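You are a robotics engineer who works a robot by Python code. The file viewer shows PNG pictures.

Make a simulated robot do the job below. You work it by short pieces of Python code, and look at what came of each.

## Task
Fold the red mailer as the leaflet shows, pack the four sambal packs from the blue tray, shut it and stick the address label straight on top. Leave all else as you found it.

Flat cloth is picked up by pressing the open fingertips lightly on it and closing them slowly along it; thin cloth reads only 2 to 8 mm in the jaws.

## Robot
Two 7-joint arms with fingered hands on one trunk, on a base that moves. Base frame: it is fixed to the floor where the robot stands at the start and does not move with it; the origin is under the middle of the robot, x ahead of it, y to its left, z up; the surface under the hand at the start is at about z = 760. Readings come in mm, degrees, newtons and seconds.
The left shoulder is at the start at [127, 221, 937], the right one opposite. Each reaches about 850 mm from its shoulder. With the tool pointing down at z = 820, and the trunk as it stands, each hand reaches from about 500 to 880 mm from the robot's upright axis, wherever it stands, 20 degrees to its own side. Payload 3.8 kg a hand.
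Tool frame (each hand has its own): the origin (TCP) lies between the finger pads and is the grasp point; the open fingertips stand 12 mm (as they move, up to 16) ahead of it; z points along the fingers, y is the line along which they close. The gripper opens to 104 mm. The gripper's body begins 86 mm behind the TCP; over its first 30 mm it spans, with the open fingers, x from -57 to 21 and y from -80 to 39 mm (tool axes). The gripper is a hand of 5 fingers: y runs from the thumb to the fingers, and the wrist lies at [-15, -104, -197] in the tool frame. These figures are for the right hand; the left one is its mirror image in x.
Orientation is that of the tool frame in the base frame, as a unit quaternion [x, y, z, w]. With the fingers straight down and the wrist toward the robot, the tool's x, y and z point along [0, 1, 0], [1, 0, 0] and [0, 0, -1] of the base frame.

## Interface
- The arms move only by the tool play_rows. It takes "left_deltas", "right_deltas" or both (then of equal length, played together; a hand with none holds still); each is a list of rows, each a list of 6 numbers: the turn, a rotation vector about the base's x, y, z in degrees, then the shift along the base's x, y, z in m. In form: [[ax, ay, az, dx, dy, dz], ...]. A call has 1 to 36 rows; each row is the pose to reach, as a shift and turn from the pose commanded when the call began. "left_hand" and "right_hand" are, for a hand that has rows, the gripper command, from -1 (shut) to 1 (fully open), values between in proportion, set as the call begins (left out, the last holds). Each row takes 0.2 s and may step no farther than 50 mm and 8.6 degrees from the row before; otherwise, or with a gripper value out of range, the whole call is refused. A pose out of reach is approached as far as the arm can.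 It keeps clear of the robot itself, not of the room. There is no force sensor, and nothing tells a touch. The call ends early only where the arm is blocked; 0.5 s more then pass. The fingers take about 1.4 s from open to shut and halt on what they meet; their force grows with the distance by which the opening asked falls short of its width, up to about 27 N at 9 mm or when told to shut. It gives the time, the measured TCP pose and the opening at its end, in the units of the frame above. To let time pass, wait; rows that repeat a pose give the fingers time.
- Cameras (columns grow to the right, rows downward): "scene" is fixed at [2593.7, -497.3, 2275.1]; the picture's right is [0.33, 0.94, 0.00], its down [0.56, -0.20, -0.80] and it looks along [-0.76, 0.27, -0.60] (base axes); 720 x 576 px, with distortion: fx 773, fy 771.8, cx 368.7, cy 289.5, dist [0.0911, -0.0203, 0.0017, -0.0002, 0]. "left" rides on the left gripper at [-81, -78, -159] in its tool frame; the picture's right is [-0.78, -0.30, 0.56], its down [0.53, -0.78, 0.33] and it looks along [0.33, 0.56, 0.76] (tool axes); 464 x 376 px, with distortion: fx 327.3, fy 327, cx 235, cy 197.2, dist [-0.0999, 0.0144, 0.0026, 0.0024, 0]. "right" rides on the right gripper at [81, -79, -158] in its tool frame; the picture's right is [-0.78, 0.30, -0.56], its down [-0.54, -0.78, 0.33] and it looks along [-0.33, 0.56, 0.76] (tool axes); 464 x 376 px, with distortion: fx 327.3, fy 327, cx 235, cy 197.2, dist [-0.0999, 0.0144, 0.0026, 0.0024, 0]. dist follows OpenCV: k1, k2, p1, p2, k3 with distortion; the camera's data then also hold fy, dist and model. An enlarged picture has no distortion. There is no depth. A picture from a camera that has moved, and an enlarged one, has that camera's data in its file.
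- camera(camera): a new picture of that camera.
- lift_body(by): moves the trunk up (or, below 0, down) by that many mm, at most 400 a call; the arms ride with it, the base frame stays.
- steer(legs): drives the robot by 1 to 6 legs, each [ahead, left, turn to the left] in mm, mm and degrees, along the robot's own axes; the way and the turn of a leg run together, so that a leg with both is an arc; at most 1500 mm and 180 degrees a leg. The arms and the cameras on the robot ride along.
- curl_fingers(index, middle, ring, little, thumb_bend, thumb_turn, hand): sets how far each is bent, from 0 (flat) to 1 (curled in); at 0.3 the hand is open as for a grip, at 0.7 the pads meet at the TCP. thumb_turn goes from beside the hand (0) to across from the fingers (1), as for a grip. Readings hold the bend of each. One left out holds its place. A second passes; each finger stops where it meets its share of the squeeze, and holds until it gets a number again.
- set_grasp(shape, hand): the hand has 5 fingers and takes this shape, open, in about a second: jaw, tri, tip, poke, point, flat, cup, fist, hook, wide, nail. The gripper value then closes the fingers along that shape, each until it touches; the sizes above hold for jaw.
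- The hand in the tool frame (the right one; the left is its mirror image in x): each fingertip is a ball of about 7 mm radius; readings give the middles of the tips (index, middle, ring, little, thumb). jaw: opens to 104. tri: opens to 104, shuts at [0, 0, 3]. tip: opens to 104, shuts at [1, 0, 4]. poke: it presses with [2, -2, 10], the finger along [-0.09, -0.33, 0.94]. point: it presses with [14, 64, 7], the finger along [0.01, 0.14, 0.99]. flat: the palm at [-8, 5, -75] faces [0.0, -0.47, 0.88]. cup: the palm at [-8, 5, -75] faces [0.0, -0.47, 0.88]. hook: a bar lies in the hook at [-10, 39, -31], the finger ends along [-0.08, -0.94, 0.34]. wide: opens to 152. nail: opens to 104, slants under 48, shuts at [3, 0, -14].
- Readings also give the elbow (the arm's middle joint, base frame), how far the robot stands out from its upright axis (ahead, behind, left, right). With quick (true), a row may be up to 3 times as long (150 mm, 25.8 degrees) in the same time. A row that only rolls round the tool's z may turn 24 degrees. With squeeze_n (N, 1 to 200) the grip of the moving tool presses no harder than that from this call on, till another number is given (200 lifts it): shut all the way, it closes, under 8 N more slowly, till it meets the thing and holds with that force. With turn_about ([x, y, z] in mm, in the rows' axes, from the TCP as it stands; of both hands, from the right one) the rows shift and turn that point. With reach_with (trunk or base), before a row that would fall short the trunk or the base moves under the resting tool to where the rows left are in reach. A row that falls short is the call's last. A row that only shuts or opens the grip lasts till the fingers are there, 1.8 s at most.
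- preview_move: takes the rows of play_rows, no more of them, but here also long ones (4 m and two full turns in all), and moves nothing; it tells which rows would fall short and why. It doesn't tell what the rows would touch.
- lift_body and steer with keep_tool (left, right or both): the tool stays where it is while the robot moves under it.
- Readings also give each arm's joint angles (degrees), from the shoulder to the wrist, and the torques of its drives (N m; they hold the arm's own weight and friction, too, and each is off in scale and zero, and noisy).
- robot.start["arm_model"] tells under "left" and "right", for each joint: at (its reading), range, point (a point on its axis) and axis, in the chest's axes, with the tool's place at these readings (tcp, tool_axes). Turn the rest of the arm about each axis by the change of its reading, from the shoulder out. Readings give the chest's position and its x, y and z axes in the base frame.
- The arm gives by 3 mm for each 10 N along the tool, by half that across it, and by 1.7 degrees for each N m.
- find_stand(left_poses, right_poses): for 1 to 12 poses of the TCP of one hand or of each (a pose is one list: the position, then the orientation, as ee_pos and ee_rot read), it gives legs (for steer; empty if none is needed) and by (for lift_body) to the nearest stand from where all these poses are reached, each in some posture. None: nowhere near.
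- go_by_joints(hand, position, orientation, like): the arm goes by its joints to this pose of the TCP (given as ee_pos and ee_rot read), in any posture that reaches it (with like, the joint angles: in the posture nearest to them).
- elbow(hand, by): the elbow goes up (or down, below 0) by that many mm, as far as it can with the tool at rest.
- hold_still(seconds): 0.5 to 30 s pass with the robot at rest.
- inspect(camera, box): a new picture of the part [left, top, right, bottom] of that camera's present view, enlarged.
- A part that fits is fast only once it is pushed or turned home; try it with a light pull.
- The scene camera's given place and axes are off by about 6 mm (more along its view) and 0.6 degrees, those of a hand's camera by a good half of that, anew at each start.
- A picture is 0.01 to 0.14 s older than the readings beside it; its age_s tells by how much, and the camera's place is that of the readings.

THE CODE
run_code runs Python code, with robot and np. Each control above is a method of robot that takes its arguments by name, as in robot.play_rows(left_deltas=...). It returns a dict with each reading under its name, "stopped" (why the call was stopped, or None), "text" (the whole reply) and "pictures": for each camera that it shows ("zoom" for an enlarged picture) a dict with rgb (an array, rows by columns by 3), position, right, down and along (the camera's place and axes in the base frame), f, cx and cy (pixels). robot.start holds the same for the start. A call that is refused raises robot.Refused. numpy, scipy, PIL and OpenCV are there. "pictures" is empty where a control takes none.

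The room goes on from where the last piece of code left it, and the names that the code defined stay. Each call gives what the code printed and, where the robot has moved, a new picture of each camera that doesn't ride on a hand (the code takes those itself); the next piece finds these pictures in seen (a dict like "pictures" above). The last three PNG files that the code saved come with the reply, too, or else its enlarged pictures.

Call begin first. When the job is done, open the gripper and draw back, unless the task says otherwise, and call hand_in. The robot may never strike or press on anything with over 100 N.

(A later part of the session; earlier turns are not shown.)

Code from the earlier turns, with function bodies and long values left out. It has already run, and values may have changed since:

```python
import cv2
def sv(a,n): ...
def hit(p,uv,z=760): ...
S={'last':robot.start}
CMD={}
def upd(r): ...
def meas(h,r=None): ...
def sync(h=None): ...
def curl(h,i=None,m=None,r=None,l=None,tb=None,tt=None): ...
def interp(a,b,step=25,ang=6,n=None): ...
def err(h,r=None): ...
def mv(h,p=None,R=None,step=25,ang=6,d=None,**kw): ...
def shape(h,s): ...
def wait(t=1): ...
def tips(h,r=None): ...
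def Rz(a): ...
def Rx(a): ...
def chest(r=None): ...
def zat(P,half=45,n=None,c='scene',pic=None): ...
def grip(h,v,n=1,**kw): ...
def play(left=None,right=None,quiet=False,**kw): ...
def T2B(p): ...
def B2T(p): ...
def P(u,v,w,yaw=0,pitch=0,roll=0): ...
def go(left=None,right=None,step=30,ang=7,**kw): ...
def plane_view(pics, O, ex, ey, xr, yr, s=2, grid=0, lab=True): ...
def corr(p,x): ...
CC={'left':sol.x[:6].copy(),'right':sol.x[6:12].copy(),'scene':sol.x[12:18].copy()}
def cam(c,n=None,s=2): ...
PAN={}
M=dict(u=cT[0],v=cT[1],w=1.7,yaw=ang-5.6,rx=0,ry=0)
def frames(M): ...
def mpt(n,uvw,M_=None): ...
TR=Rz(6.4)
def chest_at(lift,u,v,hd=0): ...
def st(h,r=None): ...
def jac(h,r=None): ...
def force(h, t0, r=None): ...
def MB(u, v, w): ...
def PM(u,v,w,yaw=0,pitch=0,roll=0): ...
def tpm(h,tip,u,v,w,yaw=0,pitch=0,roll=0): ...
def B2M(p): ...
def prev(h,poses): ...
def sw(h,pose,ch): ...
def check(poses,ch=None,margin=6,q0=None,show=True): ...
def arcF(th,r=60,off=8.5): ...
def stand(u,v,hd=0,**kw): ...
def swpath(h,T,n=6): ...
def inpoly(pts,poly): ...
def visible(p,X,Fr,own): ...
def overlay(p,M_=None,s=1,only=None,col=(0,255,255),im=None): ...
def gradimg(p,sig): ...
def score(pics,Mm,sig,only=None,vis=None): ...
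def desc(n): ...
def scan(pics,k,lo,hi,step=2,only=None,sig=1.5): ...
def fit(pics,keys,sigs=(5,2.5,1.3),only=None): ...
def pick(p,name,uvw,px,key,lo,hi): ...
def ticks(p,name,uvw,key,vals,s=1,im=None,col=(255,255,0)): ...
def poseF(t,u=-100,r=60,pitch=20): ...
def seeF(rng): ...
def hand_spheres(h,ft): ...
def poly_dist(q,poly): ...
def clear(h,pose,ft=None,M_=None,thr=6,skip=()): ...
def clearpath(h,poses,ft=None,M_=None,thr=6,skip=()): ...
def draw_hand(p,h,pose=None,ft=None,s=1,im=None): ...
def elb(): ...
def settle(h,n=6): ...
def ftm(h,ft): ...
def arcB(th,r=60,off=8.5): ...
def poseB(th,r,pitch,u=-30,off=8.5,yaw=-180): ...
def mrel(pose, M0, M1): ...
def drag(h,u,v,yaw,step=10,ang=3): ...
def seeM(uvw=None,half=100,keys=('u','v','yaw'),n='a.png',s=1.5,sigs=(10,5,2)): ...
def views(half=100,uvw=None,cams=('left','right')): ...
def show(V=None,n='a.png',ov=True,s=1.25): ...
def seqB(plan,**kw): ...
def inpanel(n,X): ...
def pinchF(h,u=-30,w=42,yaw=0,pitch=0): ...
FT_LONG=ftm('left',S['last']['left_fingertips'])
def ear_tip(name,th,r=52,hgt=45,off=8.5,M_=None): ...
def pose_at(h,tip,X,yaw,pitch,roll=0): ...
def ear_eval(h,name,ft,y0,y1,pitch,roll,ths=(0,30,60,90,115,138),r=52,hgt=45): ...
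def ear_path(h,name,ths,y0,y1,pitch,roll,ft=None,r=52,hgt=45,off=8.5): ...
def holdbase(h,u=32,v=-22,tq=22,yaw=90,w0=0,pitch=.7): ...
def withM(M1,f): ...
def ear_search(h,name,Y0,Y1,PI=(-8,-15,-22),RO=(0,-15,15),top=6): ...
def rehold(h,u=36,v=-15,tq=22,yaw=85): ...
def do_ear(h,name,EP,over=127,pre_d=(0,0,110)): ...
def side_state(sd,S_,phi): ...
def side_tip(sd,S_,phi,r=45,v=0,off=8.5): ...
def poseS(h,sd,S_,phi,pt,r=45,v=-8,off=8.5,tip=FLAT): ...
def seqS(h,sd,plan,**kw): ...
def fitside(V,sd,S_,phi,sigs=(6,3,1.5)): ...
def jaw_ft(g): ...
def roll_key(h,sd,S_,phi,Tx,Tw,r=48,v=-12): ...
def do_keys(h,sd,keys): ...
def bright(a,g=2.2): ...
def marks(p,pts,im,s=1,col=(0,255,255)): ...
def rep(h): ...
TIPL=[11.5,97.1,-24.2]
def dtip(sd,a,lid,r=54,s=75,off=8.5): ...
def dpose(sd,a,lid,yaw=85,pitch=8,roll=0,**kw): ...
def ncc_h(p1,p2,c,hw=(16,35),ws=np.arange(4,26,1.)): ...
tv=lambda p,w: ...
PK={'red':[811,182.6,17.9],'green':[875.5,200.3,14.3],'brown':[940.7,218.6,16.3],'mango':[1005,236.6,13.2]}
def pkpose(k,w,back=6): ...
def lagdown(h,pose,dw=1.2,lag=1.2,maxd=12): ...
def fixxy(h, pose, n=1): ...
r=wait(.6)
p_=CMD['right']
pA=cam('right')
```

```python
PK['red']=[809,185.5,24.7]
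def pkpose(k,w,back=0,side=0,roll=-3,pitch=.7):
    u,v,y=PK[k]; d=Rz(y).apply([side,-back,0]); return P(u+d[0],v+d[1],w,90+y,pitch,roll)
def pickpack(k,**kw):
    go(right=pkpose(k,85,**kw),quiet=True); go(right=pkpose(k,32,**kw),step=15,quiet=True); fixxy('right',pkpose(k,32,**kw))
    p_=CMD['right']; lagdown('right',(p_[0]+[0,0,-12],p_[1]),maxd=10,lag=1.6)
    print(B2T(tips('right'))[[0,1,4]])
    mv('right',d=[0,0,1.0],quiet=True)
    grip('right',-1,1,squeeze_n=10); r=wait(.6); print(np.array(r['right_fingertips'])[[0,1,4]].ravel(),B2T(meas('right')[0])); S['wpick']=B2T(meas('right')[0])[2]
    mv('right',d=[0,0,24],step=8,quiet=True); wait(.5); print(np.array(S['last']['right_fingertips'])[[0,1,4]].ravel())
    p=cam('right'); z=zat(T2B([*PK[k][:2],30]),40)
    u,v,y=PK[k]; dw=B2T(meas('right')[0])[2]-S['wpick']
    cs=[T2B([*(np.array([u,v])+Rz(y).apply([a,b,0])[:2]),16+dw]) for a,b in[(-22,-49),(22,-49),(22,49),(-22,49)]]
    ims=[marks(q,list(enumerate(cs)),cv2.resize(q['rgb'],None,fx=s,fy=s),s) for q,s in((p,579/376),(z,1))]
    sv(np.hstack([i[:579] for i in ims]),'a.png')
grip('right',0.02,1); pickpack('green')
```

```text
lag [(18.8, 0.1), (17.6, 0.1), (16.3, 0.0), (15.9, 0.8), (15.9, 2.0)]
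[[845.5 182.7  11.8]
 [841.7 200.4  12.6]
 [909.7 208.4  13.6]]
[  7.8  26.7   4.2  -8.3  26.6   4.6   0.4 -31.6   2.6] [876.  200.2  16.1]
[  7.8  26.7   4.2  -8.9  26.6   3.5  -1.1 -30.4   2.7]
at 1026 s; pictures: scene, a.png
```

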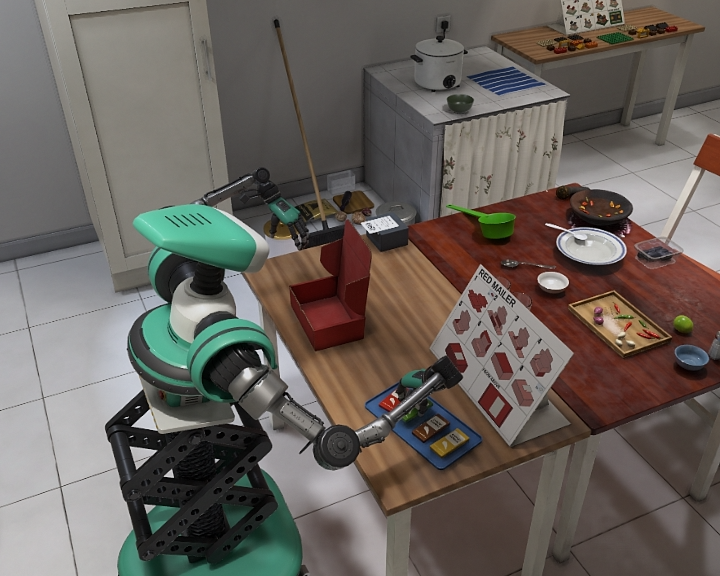

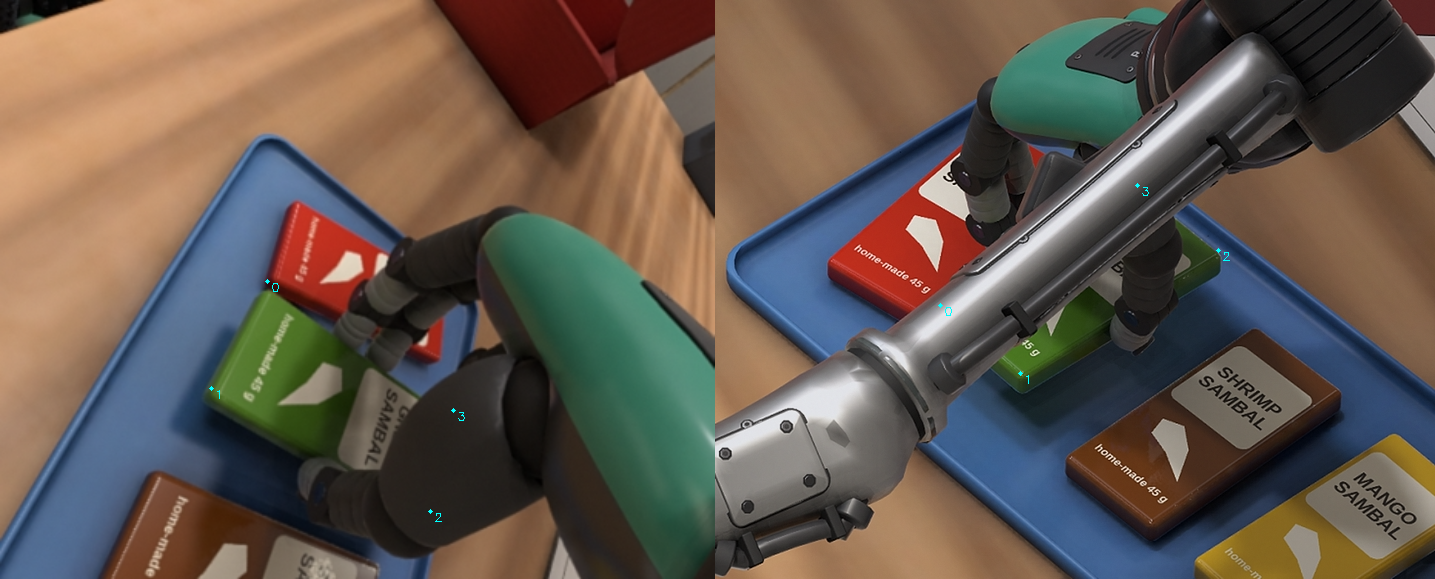

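```python
def packclear(poses,thr=10):
    pts=np.array([[x,y,z] for x in np.linspace(-49,49,9) for y in (-24,0,22) for z in (0,12)],float); out={}
    for p,R in poses:
        X=p+R.apply(pts)
        for n,(Rr,t) in frames(M).items():
            if n=='base': continue
            d=poly_dist((X-t)@Rr,PAN[n]['poly']).min()-1
            if d<thr: out[n]=round(float(min(d,out.get(n,99))),1)
    return out
def place_path(u,v,w,roll):
    a=(CMD['right'][0]*[1,1,0]+[0,0,T2B([0,0,125])[2]],CMD['right'][1])
    keys=[a,PM(230,-55,125,90,.7,roll),PM(max(u,10),-55,125,90,.7,roll),PM(u,v-10,112,90,.7,roll),PM(u,v,80,90,.7,roll),PM(u,v,w+12,90,.7,roll)]
    return keys
def dense(keys,start,step=25,ang=6):
    L=[]; a=start
    for k in keys: L+=interp(a,k,step,ang); a=k
    return L
for u_,ro in((-36,-6),(34,-10)):
    K=place_path(u_,-10,15,ro); L=dense(K,CMD['right'],12)
    print(clearpath('right',L,thr=12,skip=('base','table','tray')),packclear(L),[round(sw('right',k,chest())) for k in K])
```

```text
{'wrist/DR': 7.4} {} [499, 330, 459, 517, 525, 533]
{'flange/DR': 9.9} {} [499, 317, 432, 456, 466, 475]
at 1026 s; pictures: none, as the robot has not moved
```

```python
def placepack(u,v,w,roll,n='a.png'):
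    K=place_path(u,v,w,roll)
    play(right=dense(K[:4],CMD['right'],25),quiet=True); print('held',np.array(S['last']['right_fingertips'])[[0,1,4],1])
    play(right=dense(K[4:],CMD['right'],12),quiet=True); fixxy('right',K[-1]); p_=CMD['right']
    lagdown('right',(p_[0]+[0,0,-4],p_[1]),maxd=14,lag=1.6)
    grip('right',0.06,1); wait(.6); print(np.array(S['last']['right_fingertips'])[[0,1,4],1])
    play(right=dense([PM(u,v,w+25,90,.7,roll)],CMD['right'],8)+dense([K[4],K[3],K[2]],PM(u,v,w+25,90,.7,roll),20),quiet=True)
    p=cam('right'); z=zat(T2B(MB(0,0,20)),55)
    a=plane_view(p,T2B(MB(0,0,w)),(TR*Rz(M['yaw'])).apply([1,0,0]),(TR*Rz(M['yaw'])).apply([0,1,0]),(-130,130),(-100,100),2.4,20)
    sv(np.hstack([a,cv2.resize(overlay(z),(597,480))]),n)
    return K
K=placepack(-36,-11,14.5,-7)
```

```text
held [ 26.7  26.6 -30.4]
lag [(19.9, -1.3), (20.2, 0.2), (17.2, -1.6), (18.0, 0.4), (15.8, -0.6), (15.4, 0.2), (15.4, 1.4), (15.4, 2.6)]
[ 30.8  29.8 -28.1]
at 1044 s; pictures: scene, a.png
```

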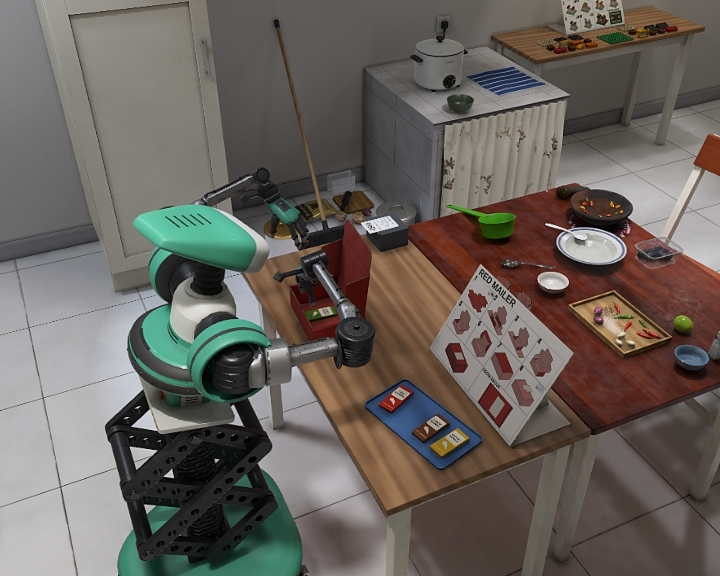

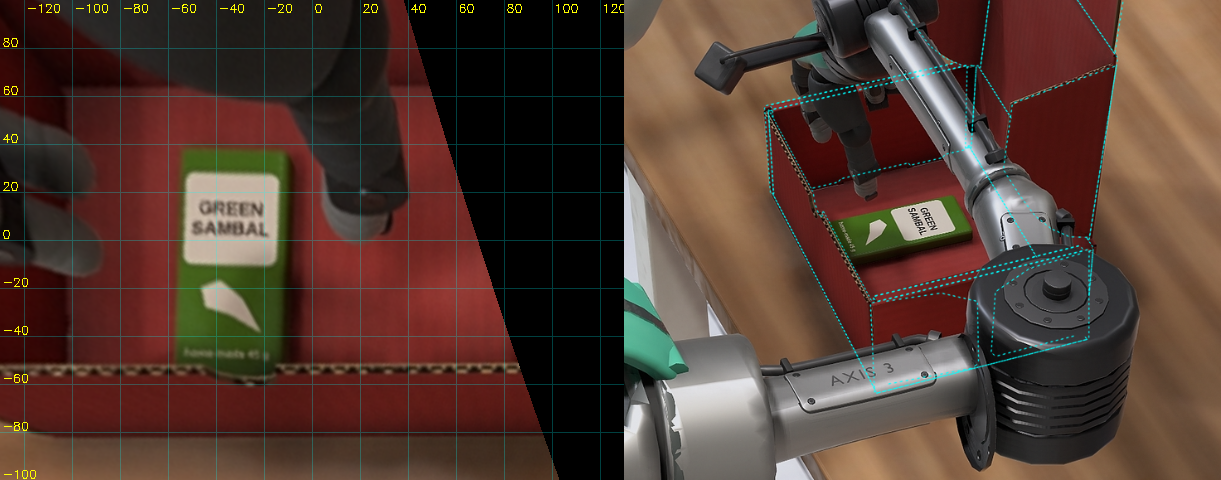

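```python
def back_out(K):
    play(right=dense([K[1]],CMD['right'],30),quiet=True)
back_out(K); grip('right',0.02,1); print(S['last']['right_fingertips']); pickpack('brown')
```

```text
[[9.3, 33.2, 3.7], [-9.2, 35.0, 3.8], [-24.9, -6.8, -54.9], [-36.1, -8.8, -61.8], [0.5, -34.9, 3.3]]
lag [(18.5, -0.6), (16.7, -1.2), (16.1, -0.6), (15.9, 0.4), (15.8, 1.5), (15.7, 2.6)]
[[910.4 200.8  11.8]
 [904.1 218.1  12.3]
 [973.  228.7  12.9]]
[  8.9  25.3   3.4  -8.4  24.8   3.8   0.  -31.    2.8] [941.6 218.3  16.7]
[  8.9  25.3   3.4  -8.4  24.8   3.8   0.  -31.    2.8]
at 1058 s; pictures: scene, a.png
```

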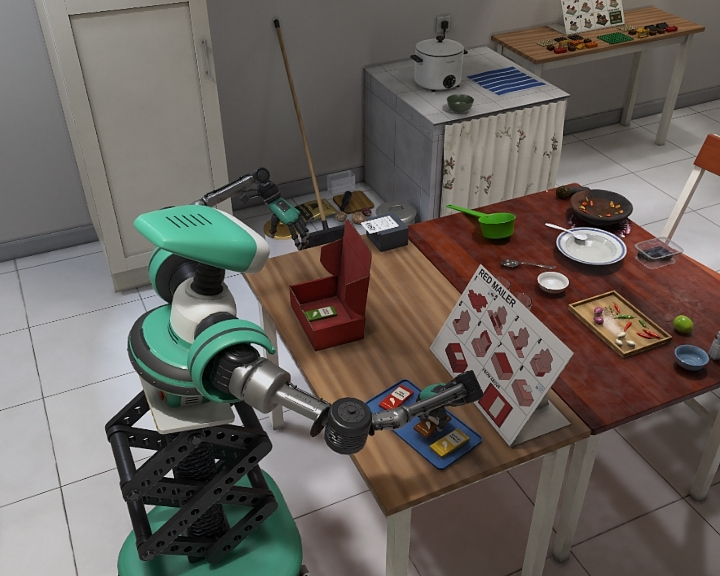

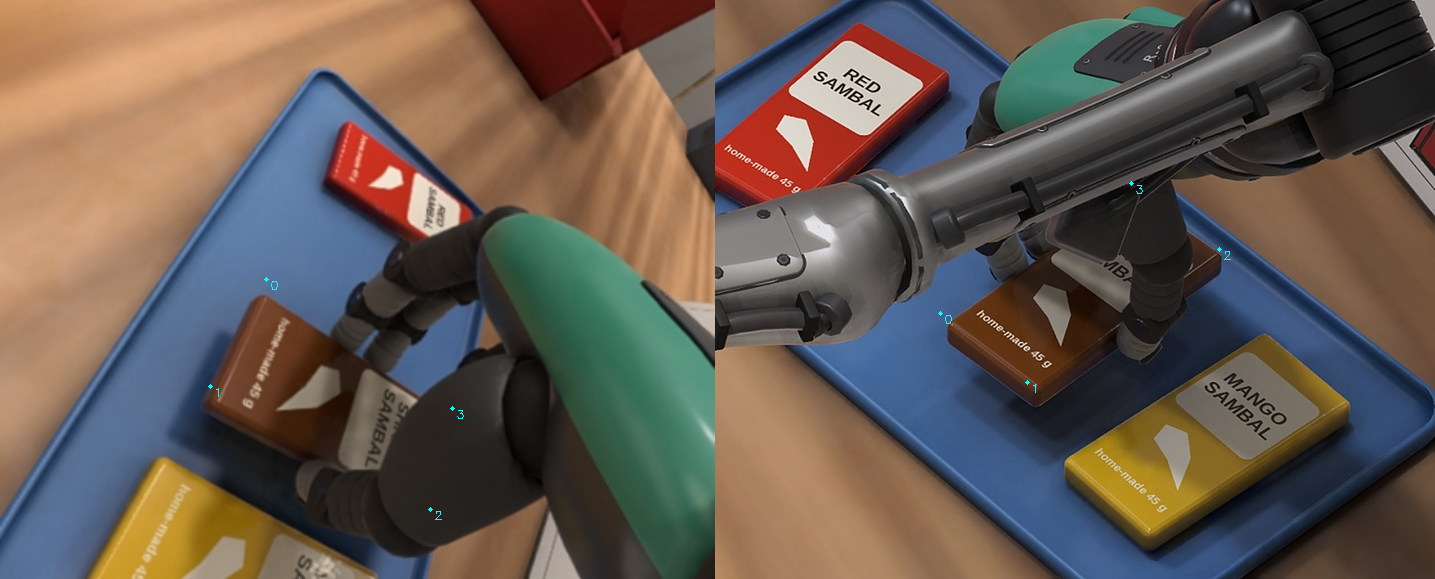

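```python
print(S['last']['right_joint angles']); elb()
def placepack(u,v,w,roll,n='a.png'):
    K=place_path(u,v,w,roll)
    play(right=dense(K[:4],CMD['right'],25),quiet=True); print('held',np.array(S['last']['right_fingertips'])[[0,1,4],1],np.round(S['last']['right_joint angles']))
    play(right=dense(K[4:],CMD['right'],12),quiet=True); fixxy('right',K[-1]); p_=CMD['right']
    lagdown('right',(p_[0]+[0,0,-4],p_[1]),maxd=14,lag=1.6); mv('right',d=[0,0,1.5],quiet=True)
    grip('right',0.06,1); wait(1.2); print(np.array(S['last']['right_fingertips'])[[0,1,4],1])
    play(right=dense([PM(u,v,w+25,90,.7,roll)],CMD['right'],8)+dense([K[4],K[3],K[2]],PM(u,v,w+25,90,.7,roll),20),quiet=True)
    p=cam('right'); z=zat(T2B(MB(0,0,20)),55)
    a=plane_view(p,T2B(MB(0,0,w)),(TR*Rz(M['yaw'])).apply([1,0,0]),(TR*Rz(M['yaw'])).apply([0,1,0]),(-130,130),(-100,100),2.4,20)
    sv(np.hstack([a,cv2.resize(overlay(z),(597,480))]),n)
    return K
K=placepack(34,-11,14.5,-9)
```

```text
[84.4, 57.0, -77.4, 67.5, 120.0, -86.8, -100.6]
elbows [ 110.6 -229.   279.8] [1071.1  -70.9  273.2]
held [ 24.4  25.4 -31.3] [ 95.  12. -86.  97.  76. -55.  -3.]
lag [(20.4, -1.0), (19.8, -0.4), (19.4, 0.4), (17.4, -0.4), (16.2, -0.4), (15.8, 0.4), (15.6, 1.4), (15.5, 2.5)]
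[ 32.1  32.6 -33.3]
at 1077 s; pictures: scene, a.png
```

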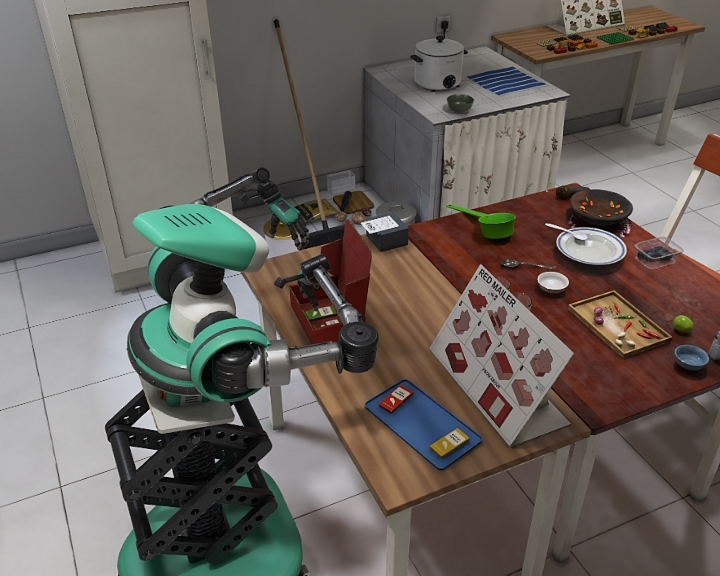

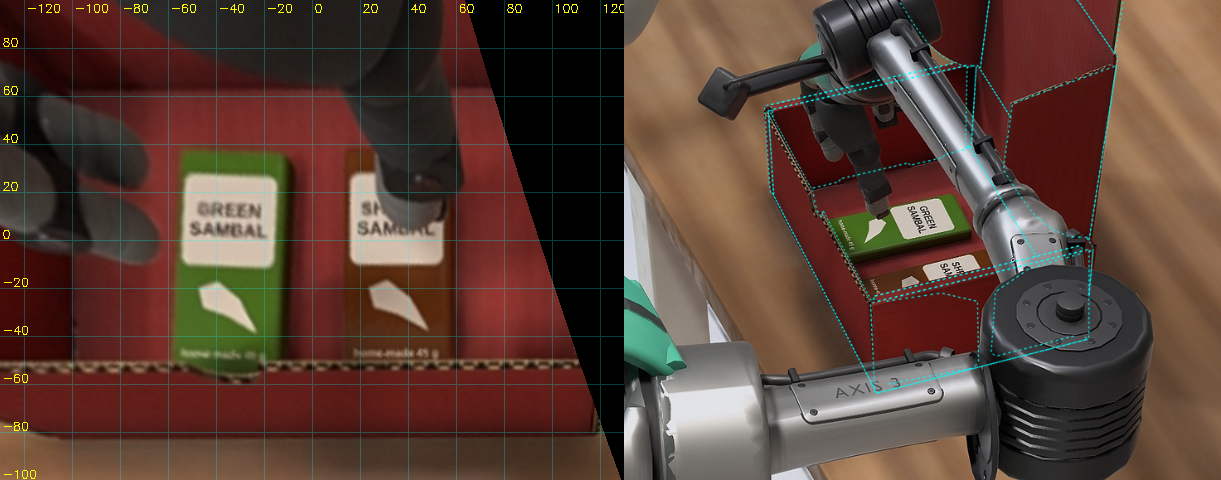

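```python
back_out(K); grip('right',0.04,1); elb()
r=upd(robot.elbow(hand='right',by=-90)); sync('right'); elb(); print(r['right_joint angles'])
pickpack('mango'); print(S['last']['right_joint angles']); elb()
```

```text
elbows [ 111.4 -228.9  281.7] [1052.9  -49.5  298.9]
elbows [ 111.6 -231.8  280.1] [1032.6  -56.2  216.1]
[69.1, 46.0, -57.6, 129.4, 76.9, -70.6, -14.8]
lag [(17.7, -1.0), (17.6, 0.1), (15.5, -0.8), (16.9, 1.8)]
[[ 974.2  220.8   12.7]
 [ 969.   238.5   14.1]
 [1038.8  246.5   14.2]]
[  7.9  26.2   4.4  -9.4  26.3   3.7   0.  -29.9   2.4] [1004.8  237.5   17.3]
[  7.9  26.2   4.4  -9.4  26.3   3.7  -1.4 -31.    3. ]
[72.7, 48.8, -47.5, 50.1, 100.2, -100.7, -105.9]
elbows [ 108.1 -228.4  284.1] [1045.3  -55.7  240.3]
at 1092 s; pictures: scene, a.png
```

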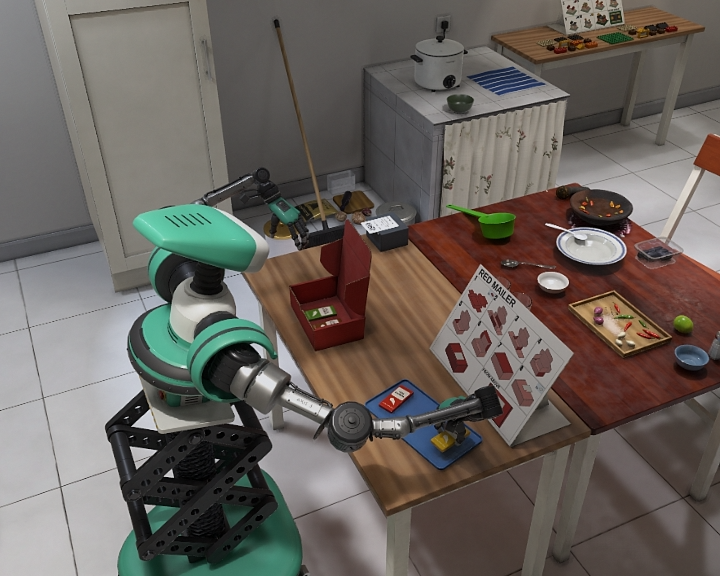

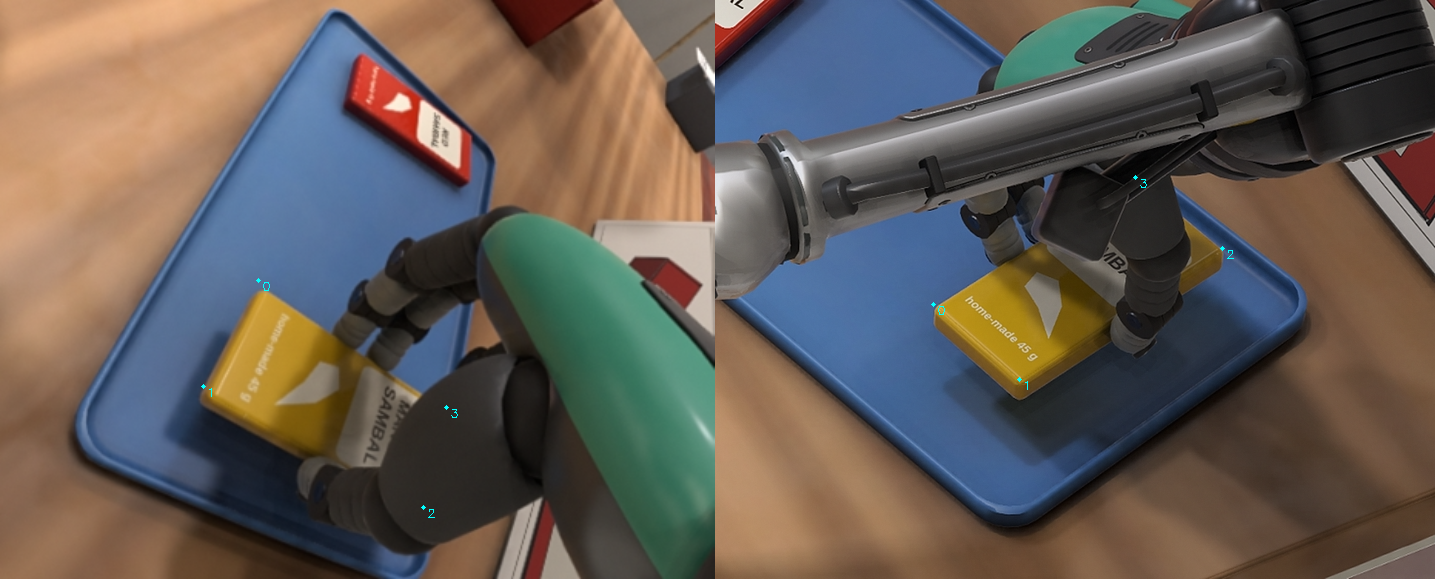

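```python
mv('right',d=TR.apply([-40,-20,45]),quiet=True)
K=placepack(-36,-11,27,-7)
```

```text
held [ 26.2  26.3 -30.1] [ 86.  -4. -75.  80.  68. -64.  -8.]
lag [(33.6, 0.4), (34.1, 2.1)]
[ 34.   34.6 -35.9]
at 1108 s; pictures: scene, a.png
```

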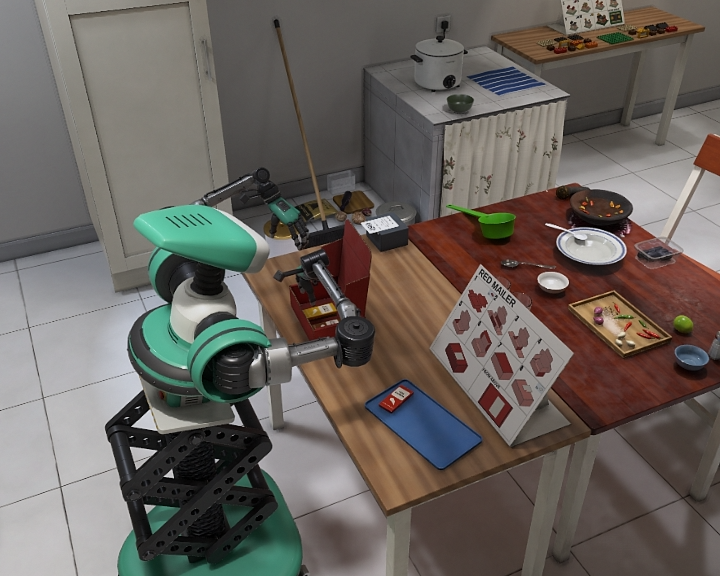

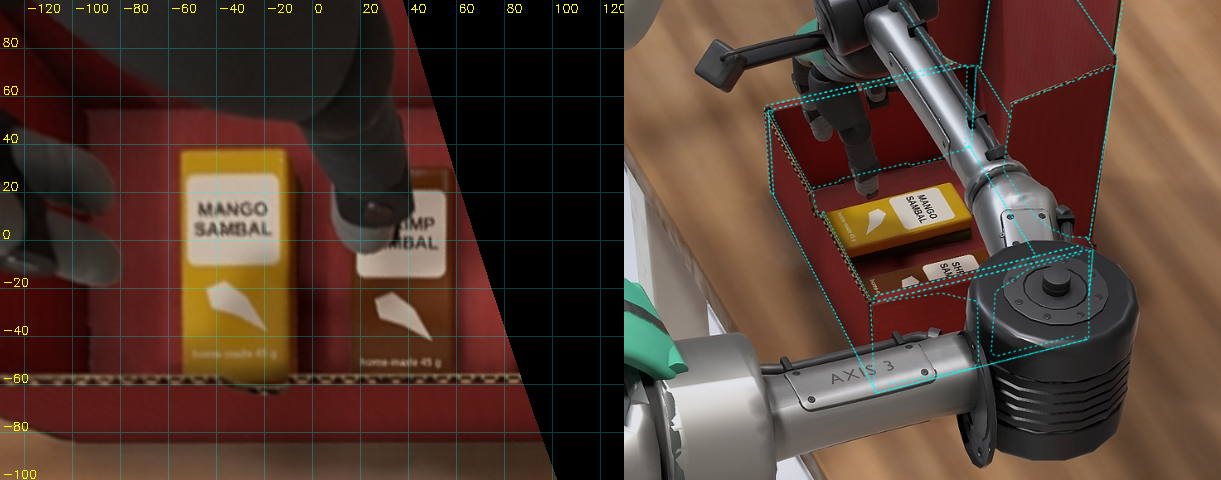

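```python
def lagdown(h,pose,dw=1.2,lag=1.2,maxd=12):
    go(**{h:pose},step=8,quiet=True); e0=err(h)[0][2]; out=[]; k2=0
    for k in range(int(maxd/dw)):
        mv(h,d=[0,0,-dw],quiet=True); e=err(h)[0][2]-e0; out.append((round(float(B2T(meas(h)[0])[2]),1),round(float(e),1)))
        k2=k2+1 if e>lag*.6 else 0
        if e>lag and k2>=2: break
    print('lag',out); return e
back_out(K); grip('right',0.04,1)
r=upd(robot.elbow(hand='right',by=-60)); sync('right')
kw=dict(back=10,side=2.5)
go(right=pkpose('red',85,**kw),quiet=True); go(right=pkpose('red',32,**kw),step=15,quiet=True); fixxy('right',pkpose('red',32,**kw))
p_=CMD['right']; lagdown('right',(p_[0]+[0,0,-10],p_[1]),maxd=5,lag=1.4); print(B2T(tips('right'))[[0,1,4]])
cam('right','a.png')
```

```text
lag [(19.1, -0.2), (18.9, 0.8), (16.5, -0.4), (17.0, 1.3)]
[[787.8 155.3  13.3]
 [780.3 171.2  14.5]
 [847.4 192.   13.9]]
at 1117 s; pictures: scene, a.png
```

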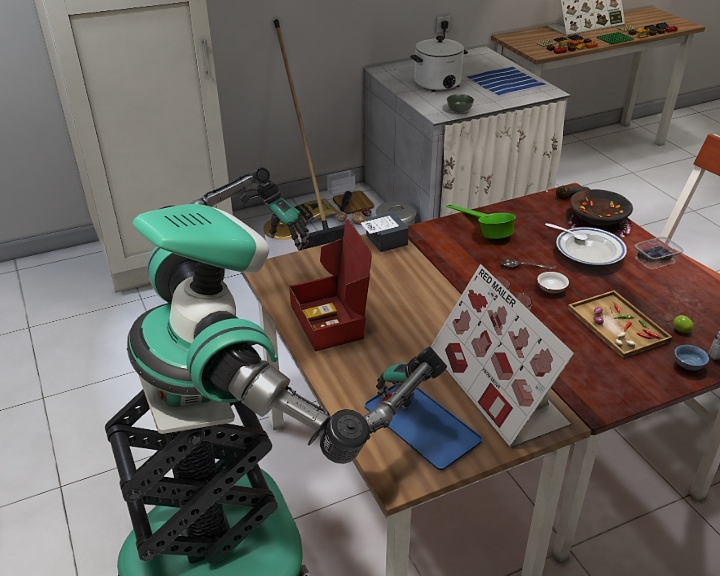

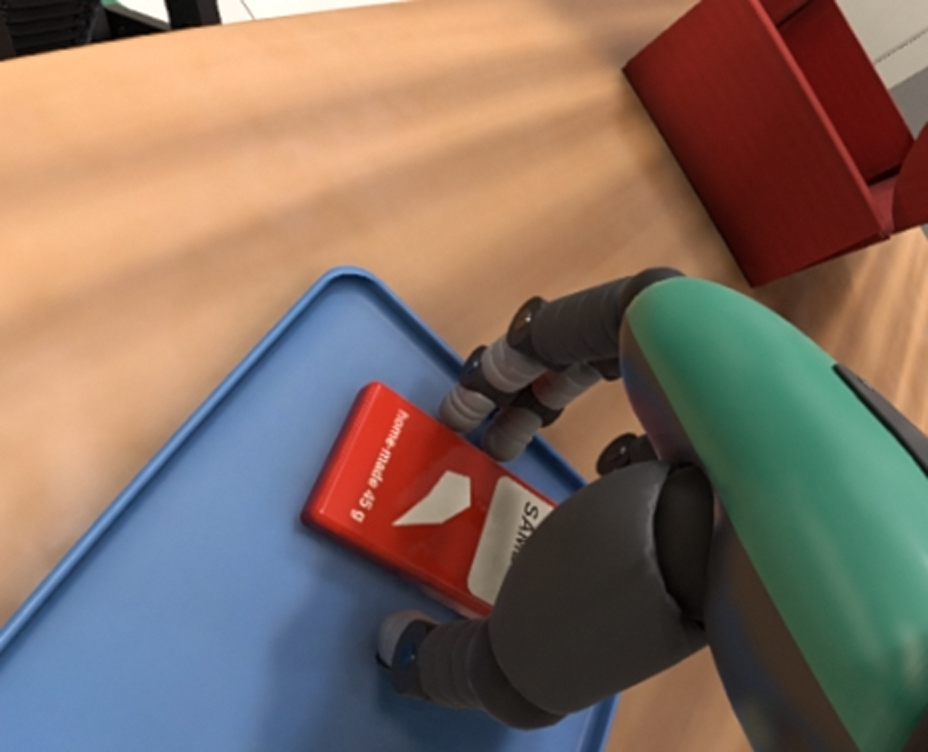

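```python
Ry_=TR*Rz(PK['red'][2])
mv('right',d=[0,0,1],quiet=True); mv('right',d=Ry_.apply([5,5,0]),step=4,quiet=True); mv('right',d=Ry_.apply([9,3,0]),step=4,quiet=True); mv('right',d=Ry_.apply([-3,0,0]),quiet=True)
lagdown('right',CMD['right'],maxd=7,lag=1.6); print(B2T(tips('right'))[[0,1,4]])
mv('right',d=[0,0,1.0],quiet=True); pre_=cam('right')
grip('right',-1,1,squeeze_n=10); r=wait(.6); print(np.array(r['right_fingertips'])[[0,1,4]].ravel(),B2T(meas('right')[0]))
mv('right',d=[0,0,24],step=8,quiet=True); wait(.5); print(np.array(S['last']['right_fingertips'])[[0,1,4]].ravel())
p=cam('right'); z=zat(T2B([820,185,30]),40)
sv(np.hstack([pre_['rgb'],p['rgb'],cv2.resize(z['rgb'],(468,376))]),'a.png')
```

```text
lag [(16.4, 2.0), (15.8, 2.6)]
[[793.9 166.6  11.7]
 [787.7 183.4  13.1]
 [853.5 203.9  11.9]]
[  8.1  27.4   4.2  -8.4  27.4   3.1   0.1 -29.3   3.1] [822.4 190.1  16.1]
[  8.9  26.9   4.3  -8.6  26.8   4.    0.4 -28.7   3.1]
at 1125 s; pictures: scene, a.png
```

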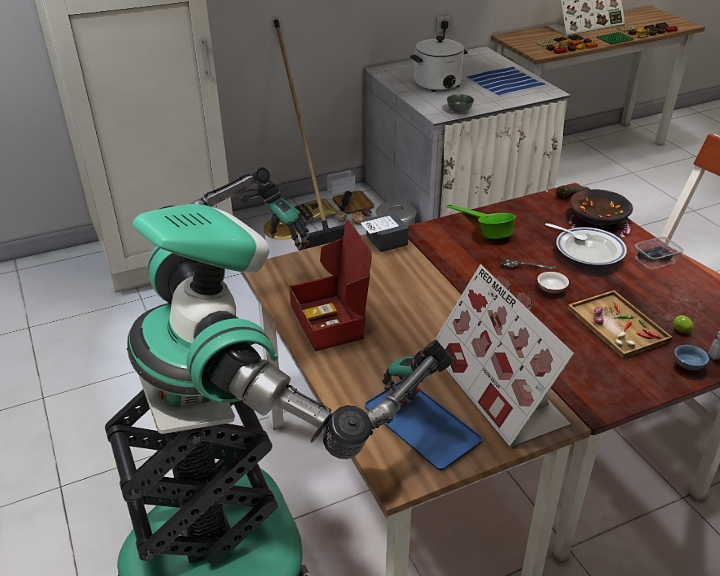

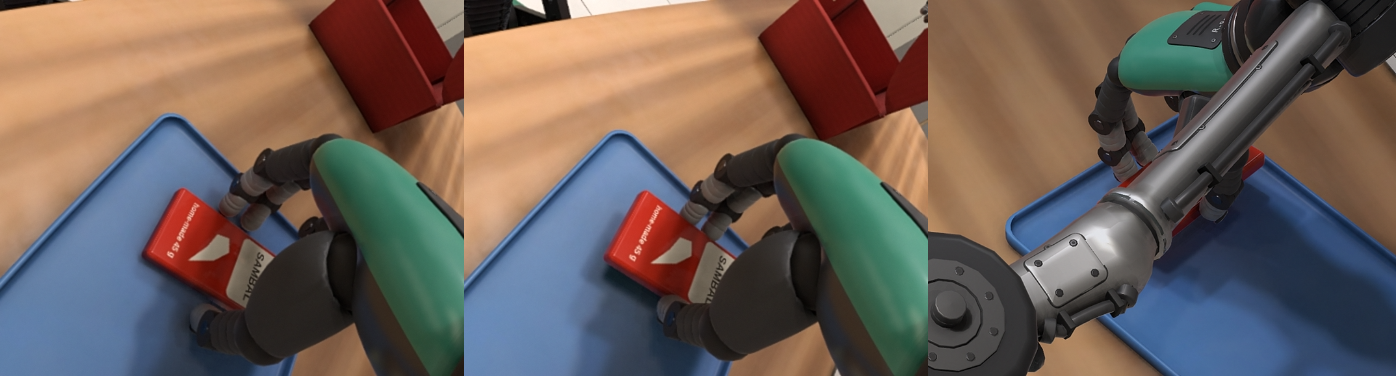

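```python
K=placepack(35,-16,27,-8)
back_out(K); wait(.5)
V=views(70,uvw=MB(0,20,60)); fit(V,['u','v','yaw'],sigs=(3,1.5)); fit(V,['lid','DL','DR'],sigs=(2,1.3)); show(V,n='b.png')
```

```text
held [ 26.9  26.8 -28.7] [ 82.   9. -73.  96.  67. -66.  -7.]
lag [(31.0, -1.8), (30.9, -0.7), (29.4, -1.0), (27.8, -1.4), (27.3, -0.7), (27.6, 0.8), (26.7, 1.1), (26.4, 2.0)]
[ 35.6  34.6 -35.8]
{'u': 407.3, 'v': 145.2, 'yaw': -3.3}
{'lid': -3.3, 'DL': 89.1, 'DR': 93.5}
at 1145 s; pictures: scene, a.png, b.png
```

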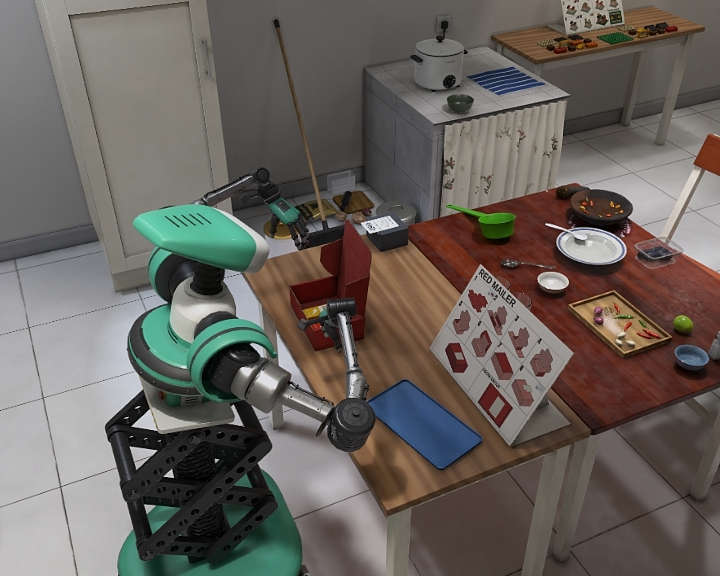

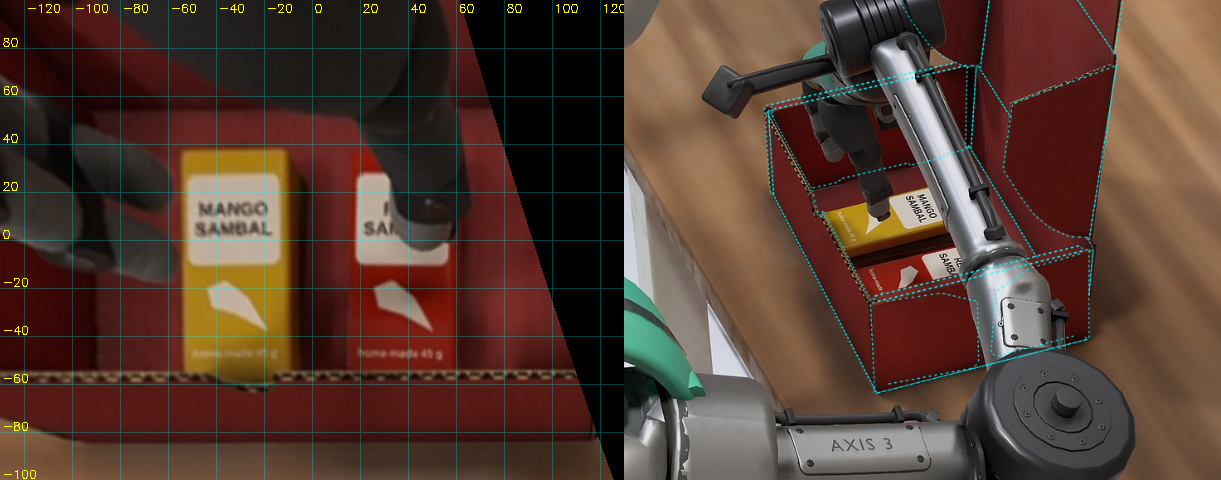

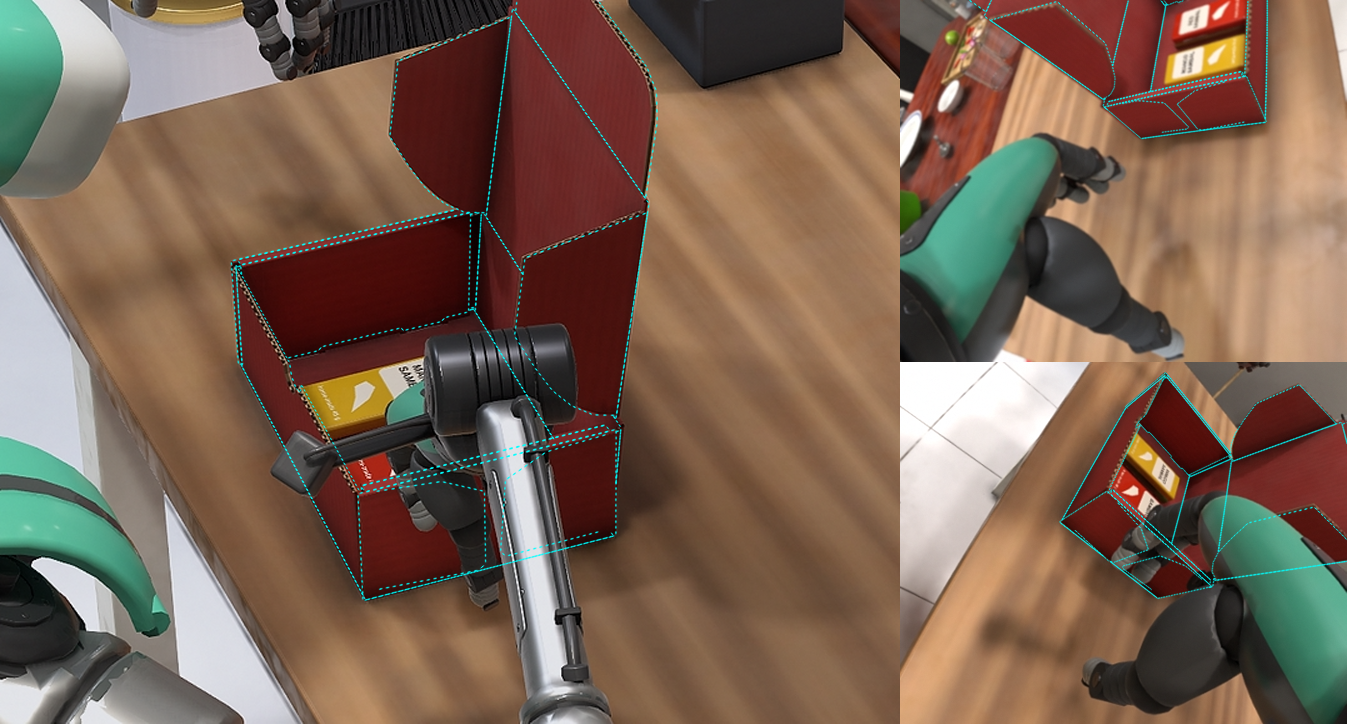

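```python
def lidpose(th,s,u=-68,yaw=-90,pitch=-4,off=8.5,h='left'):
    return pose_at(h,TIPL,mpt('lid',[u,154+s,-off],{**M,'lid':th}),yaw,pitch)
def tuckpose(al,de,r,u=0,yaw=28,pitch=-4,off=8.5):
    return pose_at('right',TIPL,mpt('tuck',[u,303+r,-off],{**M,'lid':180-M['B']-de,'tuck':al}),yaw,pitch)
def stoppose(v=90,u=-8,w=60,yaw=-104,pitch=0): return tpm('left',TIPL,u,v,w,yaw,pitch)
Mc=lambda al,de:{**M,'lid':180-M['B']-de,'tuck':al}
for th,s in [(-3,132),(15,124),(30,118),(45,113),(65,109),(90,105)]: print(th,clear('left',lidpose(th,s),FT_LONG,{**M,'lid':th},thr=10))
TK=[(0,0,60),(25,1,56),(50,3,53),(65,9,51),(80,17,50),(97,32,50),(109,34,49),(108,23,49)]
for al,de,r in TK: print(al,de,B2M(mpt('tuck',[0,303+r,-8.5],Mc(al,de))).round(0),'tip',B2M(mpt('tuck',[0,375,0],Mc(al,de))).round(0),clear('right',tuckpose(al,de,r),FT_LONG,Mc(al,de),thr=10))
print(clear('left',stoppose(),FT_LONG,Mc(100,34),thr=12))
for stv in [(400,-320,0),(260,-350,-20),(200,-330,-25)]:
    ch=chest_at(120,*stv); print(stv)
    check({'left':[lidpose(-3,132),lidpose(90,105),stoppose()]},ch,q0=[60,34,-31,90,88,-90,-54])
    check({'right':[tuckpose(*TK[i]) for i in (0,3,6)]},ch,q0=[40,34,-31,120,40,-70,20])
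    wr=tuckpose(*TK[0]); wr=wr[0]+wr[1].apply([-15,-104,-197]); print('   wrist in robot frame',Rz(-stv[2]).apply(B2T(wr)-[stv[0],stv[1],0]).round(0))
```

```text
-3 {'index/tuck': 7.0}
15 {}
30 {}
45 {}
65 {}
90 {'index/lid': 2.2}
0 0 [  -0. -127.   87.] tip [  -0. -139.   79.] {'index/tuck': 0.5}
25 1 [  -0. -121.   67.] tip [  -0. -133.   52.] {'index/tuck': 0.5}
50 3 [  -0. -109.   54.] tip [  -0. -116.   34.] {'index/tuck': 0.5}
65 9 [  -0. -101.   65.] tip [  -0. -105.   43.] {'index/tuck': 0.5}
80 17 [ -0. -91.  82.] tip [ -0. -93.  58.] {'index/tuck': 0.5}
97 32 [ -0. -73. 116.] tip [ -0. -75.  93.] {'index/tuck': 0.5}
109 34 [ -0. -62. 117.] tip [ -0. -60.  93.] {'index/tuck': 0.5}
108 23 [ -0. -68.  89.] tip [ -0. -61.  65.] {'index/F': 8.2, 'index/tuck': 0.5}
{}
(400, -320, 0)
   left [  83.   26.  -38.   66.   85. -104.  -59.] e 0.0 sw 551 elb [ 67.  10. 255.]
   left [ 52.  45. -32. 106.  87. -92. -50.] e 0.0 sw 420 elb [-16. -96. 170.]
   left [ 74.  16. -44.  53.  83. -94. -81.] e 0.0 sw 582 elb [118.   9. 204.]
   right [104.  28. -99. 138.  66. -90.  87.] e 78.5 sw 169 elb [731.  20. 322.]
   right [ 123.   28. -119.  138.   65.  -66.   91.] e 63.5 sw 194 elb [733.   7. 402.]
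   right [ 144.   31. -126.  138.   80.  -52.   81.] e 48.2 sw 210 elb [751. -44. 484.]
   wrist in robot frame [103. 178. 274.]
(260, -350, -20)
   left [  75.   38.  -32.   79.   83. -100.  -44.] e 0.0 sw 517 elb [ -6.  57. 236.]
   left [ 43.  53. -26. 115.  83. -84. -33.] e 0.2 sw 386 elb [-97. -24. 176.]
   left [ 67.  27. -38.  64.  81. -88. -68.] e 0.0 sw 559 elb [ 43.  47. 187.]
   right [ 48.  49. -46. 138.  59. -86.  24.] e 37.6 sw 226 elb [ 733. -304.  167.]
   right [ 50.  53. -53. 138.  52. -77.  26.] e 16.3 sw 257 elb [ 741. -313.  177.]
   right [ 57.  48. -49. 137.  57. -83.  27.] e 0.0 sw 286 elb [ 737. -281.  186.]
   wrist in robot frame [157. 279. 274.]
(200, -330, -25)
   left [ 72.  40. -31.  87.  82. -98. -35.] e 0.0 sw 492 elb [-41.  93. 227.]
   left [ 42.  53. -27. 120.  78. -81. -24.] e 0.1 sw 364 elb [-126.   24.  173.]
   left [ 64.  30. -38.  71.  80. -85. -60.] e 0.0 sw 540 elb [  5.  78. 177.]
   right [ 40.  57. -35. 138.  66. -79.  11.] e 29.0 sw 238 elb [ 685. -371.  179.]
   right [ 39.  57. -40. 138.  58. -74.  13.] e 8.4 sw 268 elb [ 684. -374.  177.]
   right [ 49.  50. -39. 135.  62. -83.  14.] e 0.1 sw 296 elb [ 680. -326.  175.]
   wrist in robot frame [195. 299. 274.]
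at 1145 s; pictures: none, as the robot has not moved
```

```python
FTL=ftm('left',FT_LONG)
def tuckpose(al,de,r,u=52,yaw=66,pitch=-4,off=8.5):
    return pose_at('right',TIPL,mpt('tuck',[u,303+r,-off],{**M,'lid':180-M['B']-de,'tuck':al}),yaw,pitch)
def stoppose(v=92,u=35,w=60,yaw=-106,pitch=0): return tpm('left',TIPL,u,v,w,yaw,pitch)
for th,s in [(-3,132),(15,124),(30,118),(45,113),(65,109),(90,105)]: print(th,clear('left',lidpose(th,s),FTL,{**M,'lid':th},thr=10))
for al,de,r in TK: print(al,de,clear('right',tuckpose(al,de,r),FT_LONG,Mc(al,de),thr=12))
for y in (-96,-101,-106): print(y,clear('left',stoppose(89.5,yaw=y),FTL,Mc(100,34),thr=12))
for stv in [(330,-320,-10),(280,-330,-15),(260,-350,-20)]:
    ch=chest_at(120,*stv); print(stv)
    check({'left':[lidpose(-3,132),lidpose(90,105),stoppose()]},ch,q0=[60,34,-31,90,88,-90,-54])
    check({'right':[tuckpose(*TK[i]) for i in (0,3,6)]},ch,q0=[40,34,-31,120,80,-80,-20])
```

```text
-3 {'index/lid': -1.0, 'index/tuck': -2.0}
15 {'index/lid': 0.5, 'index/tuck': 5.8}
30 {'index/lid': 0.5}
45 {'index/lid': 0.5}
65 {'index/lid': 0.5}
90 {'index/lid': 0.5}
0 0 {'index/tuck': 0.5}
25 1 {'index/tuck': 0.5}
50 3 {'index/tuck': 0.5}
65 9 {'index/tuck': 0.5}
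80 17 {'index/F': 6.5, 'index/tuck': 0.5}
97 32 {'index/tuck': 0.5}
109 34 {'index/tuck': 0.5}
108 23 {'index/F': 4.3, 'middle/lid': 10.8, 'index/tuck': 0.5}
-96 {'index/B': 0.7, 'thumb/B': 0.7, 'index/lid': 2.6, 'thumb/lid': 6.0}
-101 {'index/B': 0.7, 'thumb/B': 6.5, 'index/lid': 4.0}
-106 {'index/B': 0.7, 'index/lid': 5.2}
(330, -320, -10)
   left [  77.   34.  -34.   79.   85. -102.  -48.] e 0.0 sw 515 elb [ 17.  43. 235.]
   left [ 45.  51. -28. 115.  85. -87. -40.] e 0.3 sw 383 elb [-69. -54. 171.]
   left [ 71.  18. -43.  60.  81. -90. -71.] e 0.0 sw 568 elb [ 99.  46. 192.]
   right [ 22.  66. -16. 138.  84. -75. -22.] e 13.3 sw 260 elb [ 827. -289.  201.]
   right [ 23.  63. -20. 136.  78. -73. -23.] e 0.0 sw 290 elb [ 820. -285.  187.]
   right [ 38.  56. -23. 130.  82. -84. -21.] e 0.2 sw 319 elb [ 808. -234.  177.]
(280, -330, -15)
   left [  76.   35.  -33.   80.   83. -100.  -44.] e 0.0 sw 512 elb [ -4.  58. 233.]
   left [ 45.  50. -28. 116.  82. -85. -34.] e 0.2 sw 381 elb [-91. -29. 169.]
   left [ 71.  18. -42.  58.  80. -87. -69.] e 0.0 sw 572 elb [ 82.  56. 194.]
   right [ 24.  61. -14. 133.  85. -80. -31.] e 0.0 sw 304 elb [ 768. -333.  182.]
   right [ 28.  56. -20. 127.  81. -80. -33.] e 0.0 sw 333 elb [ 759. -313.  165.]
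   right [ 43.  50. -23. 120.  83. -89. -31.] e 0.2 sw 362 elb [ 751. -259.  166.]
(260, -350, -20)
   left [  75.   38.  -32.   79.   83. -100.  -44.] e 0.0 sw 517 elb [ -6.  57. 236.]
   left [ 43.  53. -26. 115.  83. -84. -33.] e 0.2 sw 386 elb [-97. -24. 176.]
   left [ 72.  20. -40.  55.  80. -87. -70.] e 0.1 sw 578 elb [ 83.  55. 199.]
   right [ 37.  51. -24. 123.  82. -87. -35.] e 0.0 sw 348 elb [ 732. -339.  158.]
   right [ 40.  47. -28. 117.  79. -86. -38.] e 0.0 sw 377 elb [ 723. -321.  147.]
   right [ 52.  41. -30. 110.  80. -93. -36.] e 0.1 sw 406 elb [ 716. -268.  160.]
at 1145 s; pictures: none, as the robot has not moved
```

```python
sc=corr(seen['scene'],CC['scene'])
for nm,uv,z in [('broom foot',(325,240),0),('bin base',(283,262),0),('bin lid',(283,228),300),('cupboard corner',(235,268),0),('leg',(277,428),0)]:
    print(nm,B2T(hit(sc,np.array([uv],float),z)[0]).round(0))
print(S['last']['stands out'])
```

```text
broom foot [-1112.   758.  -760.]
bin base [-1011.   481.  -760.]
bin lid [-864.  445. -460.]
cupboard corner [-1063.   241.  -760.]
leg [  65.   58. -760.]
[524.0, 386.0, 645.0, 486.0]
at 1145 s; pictures: none, as the robot has not moved
```

```python
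go(right=P(930,90,150,85,0,0))
stand(280,-325,0); stand(280,-325,-15); elb()
shape('left','point'); curl('left',i=0); shape('right','point'); curl('right',i=0); settle('left'); settle('right')
for h in ('left','right'): print(h,B2T(meas(h)[0]),np.round(S['last'][h+'_joint angles']))
p0=lidpose(-3.3,134,off=22); pre=(p0[0]+TR.apply([-150,15,0]),p0[1])
print(clearpath('left',interp(CMD['left'],pre,15)+interp(pre,p0,10),thr=10),swpath('left',pre),sw('left',p0,chest()))
```

```text
right [1311.1   -6.9  909.4] err [-1.7 -0.3 -0.6] [ 0.2  0.2 -0. ] q [ 63.  90. -47. 112. 125. -77. -65.]
base None [716.0, -489.1, 96.0] [524.0, 386.0, 646.0, 574.0]
stand [ 283.1 -322.9] -0.4000000000000057
base None [709.0, -490.7, 81.4] [524.0, 382.0, 646.0, 575.0]
stand [ 276.  -323.8] -15.0
elbows [-191.5 -101.7  280.3] [ 801.2 -359.6  323.2]
left [0.0, 1.0, 1.0, 0.99, 0.99, 0.87] [[-12.5, 96.2, -24.2], [9.7, -6.7, -56.8], [24.4, -10.0, -63.2], [37.0, -10.2, -64.5], [-17.8, 30.8, -27.2]]
right [0.01, 1.0, 1.0, 1.0, 0.98, 0.87] [[11.8, 96.2, -24.9], [-10.3, -7.0, -57.3], [-25.6, -9.9, -61.9], [-37.9, -10.0, -67.3], [16.8, 30.9, -27.3]]
left [-83.  235.4 141.1] [  5.  80.  20.  84. 113. -86. -66.]
right [680.4  -5.9 150.2] [ 63.  90. -47. 112. 124. -77. -65.]
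{} [501, 500, 501, 505, 512, 521, 532] 518.2895807899486
at 1160 s; pictures: scene
```

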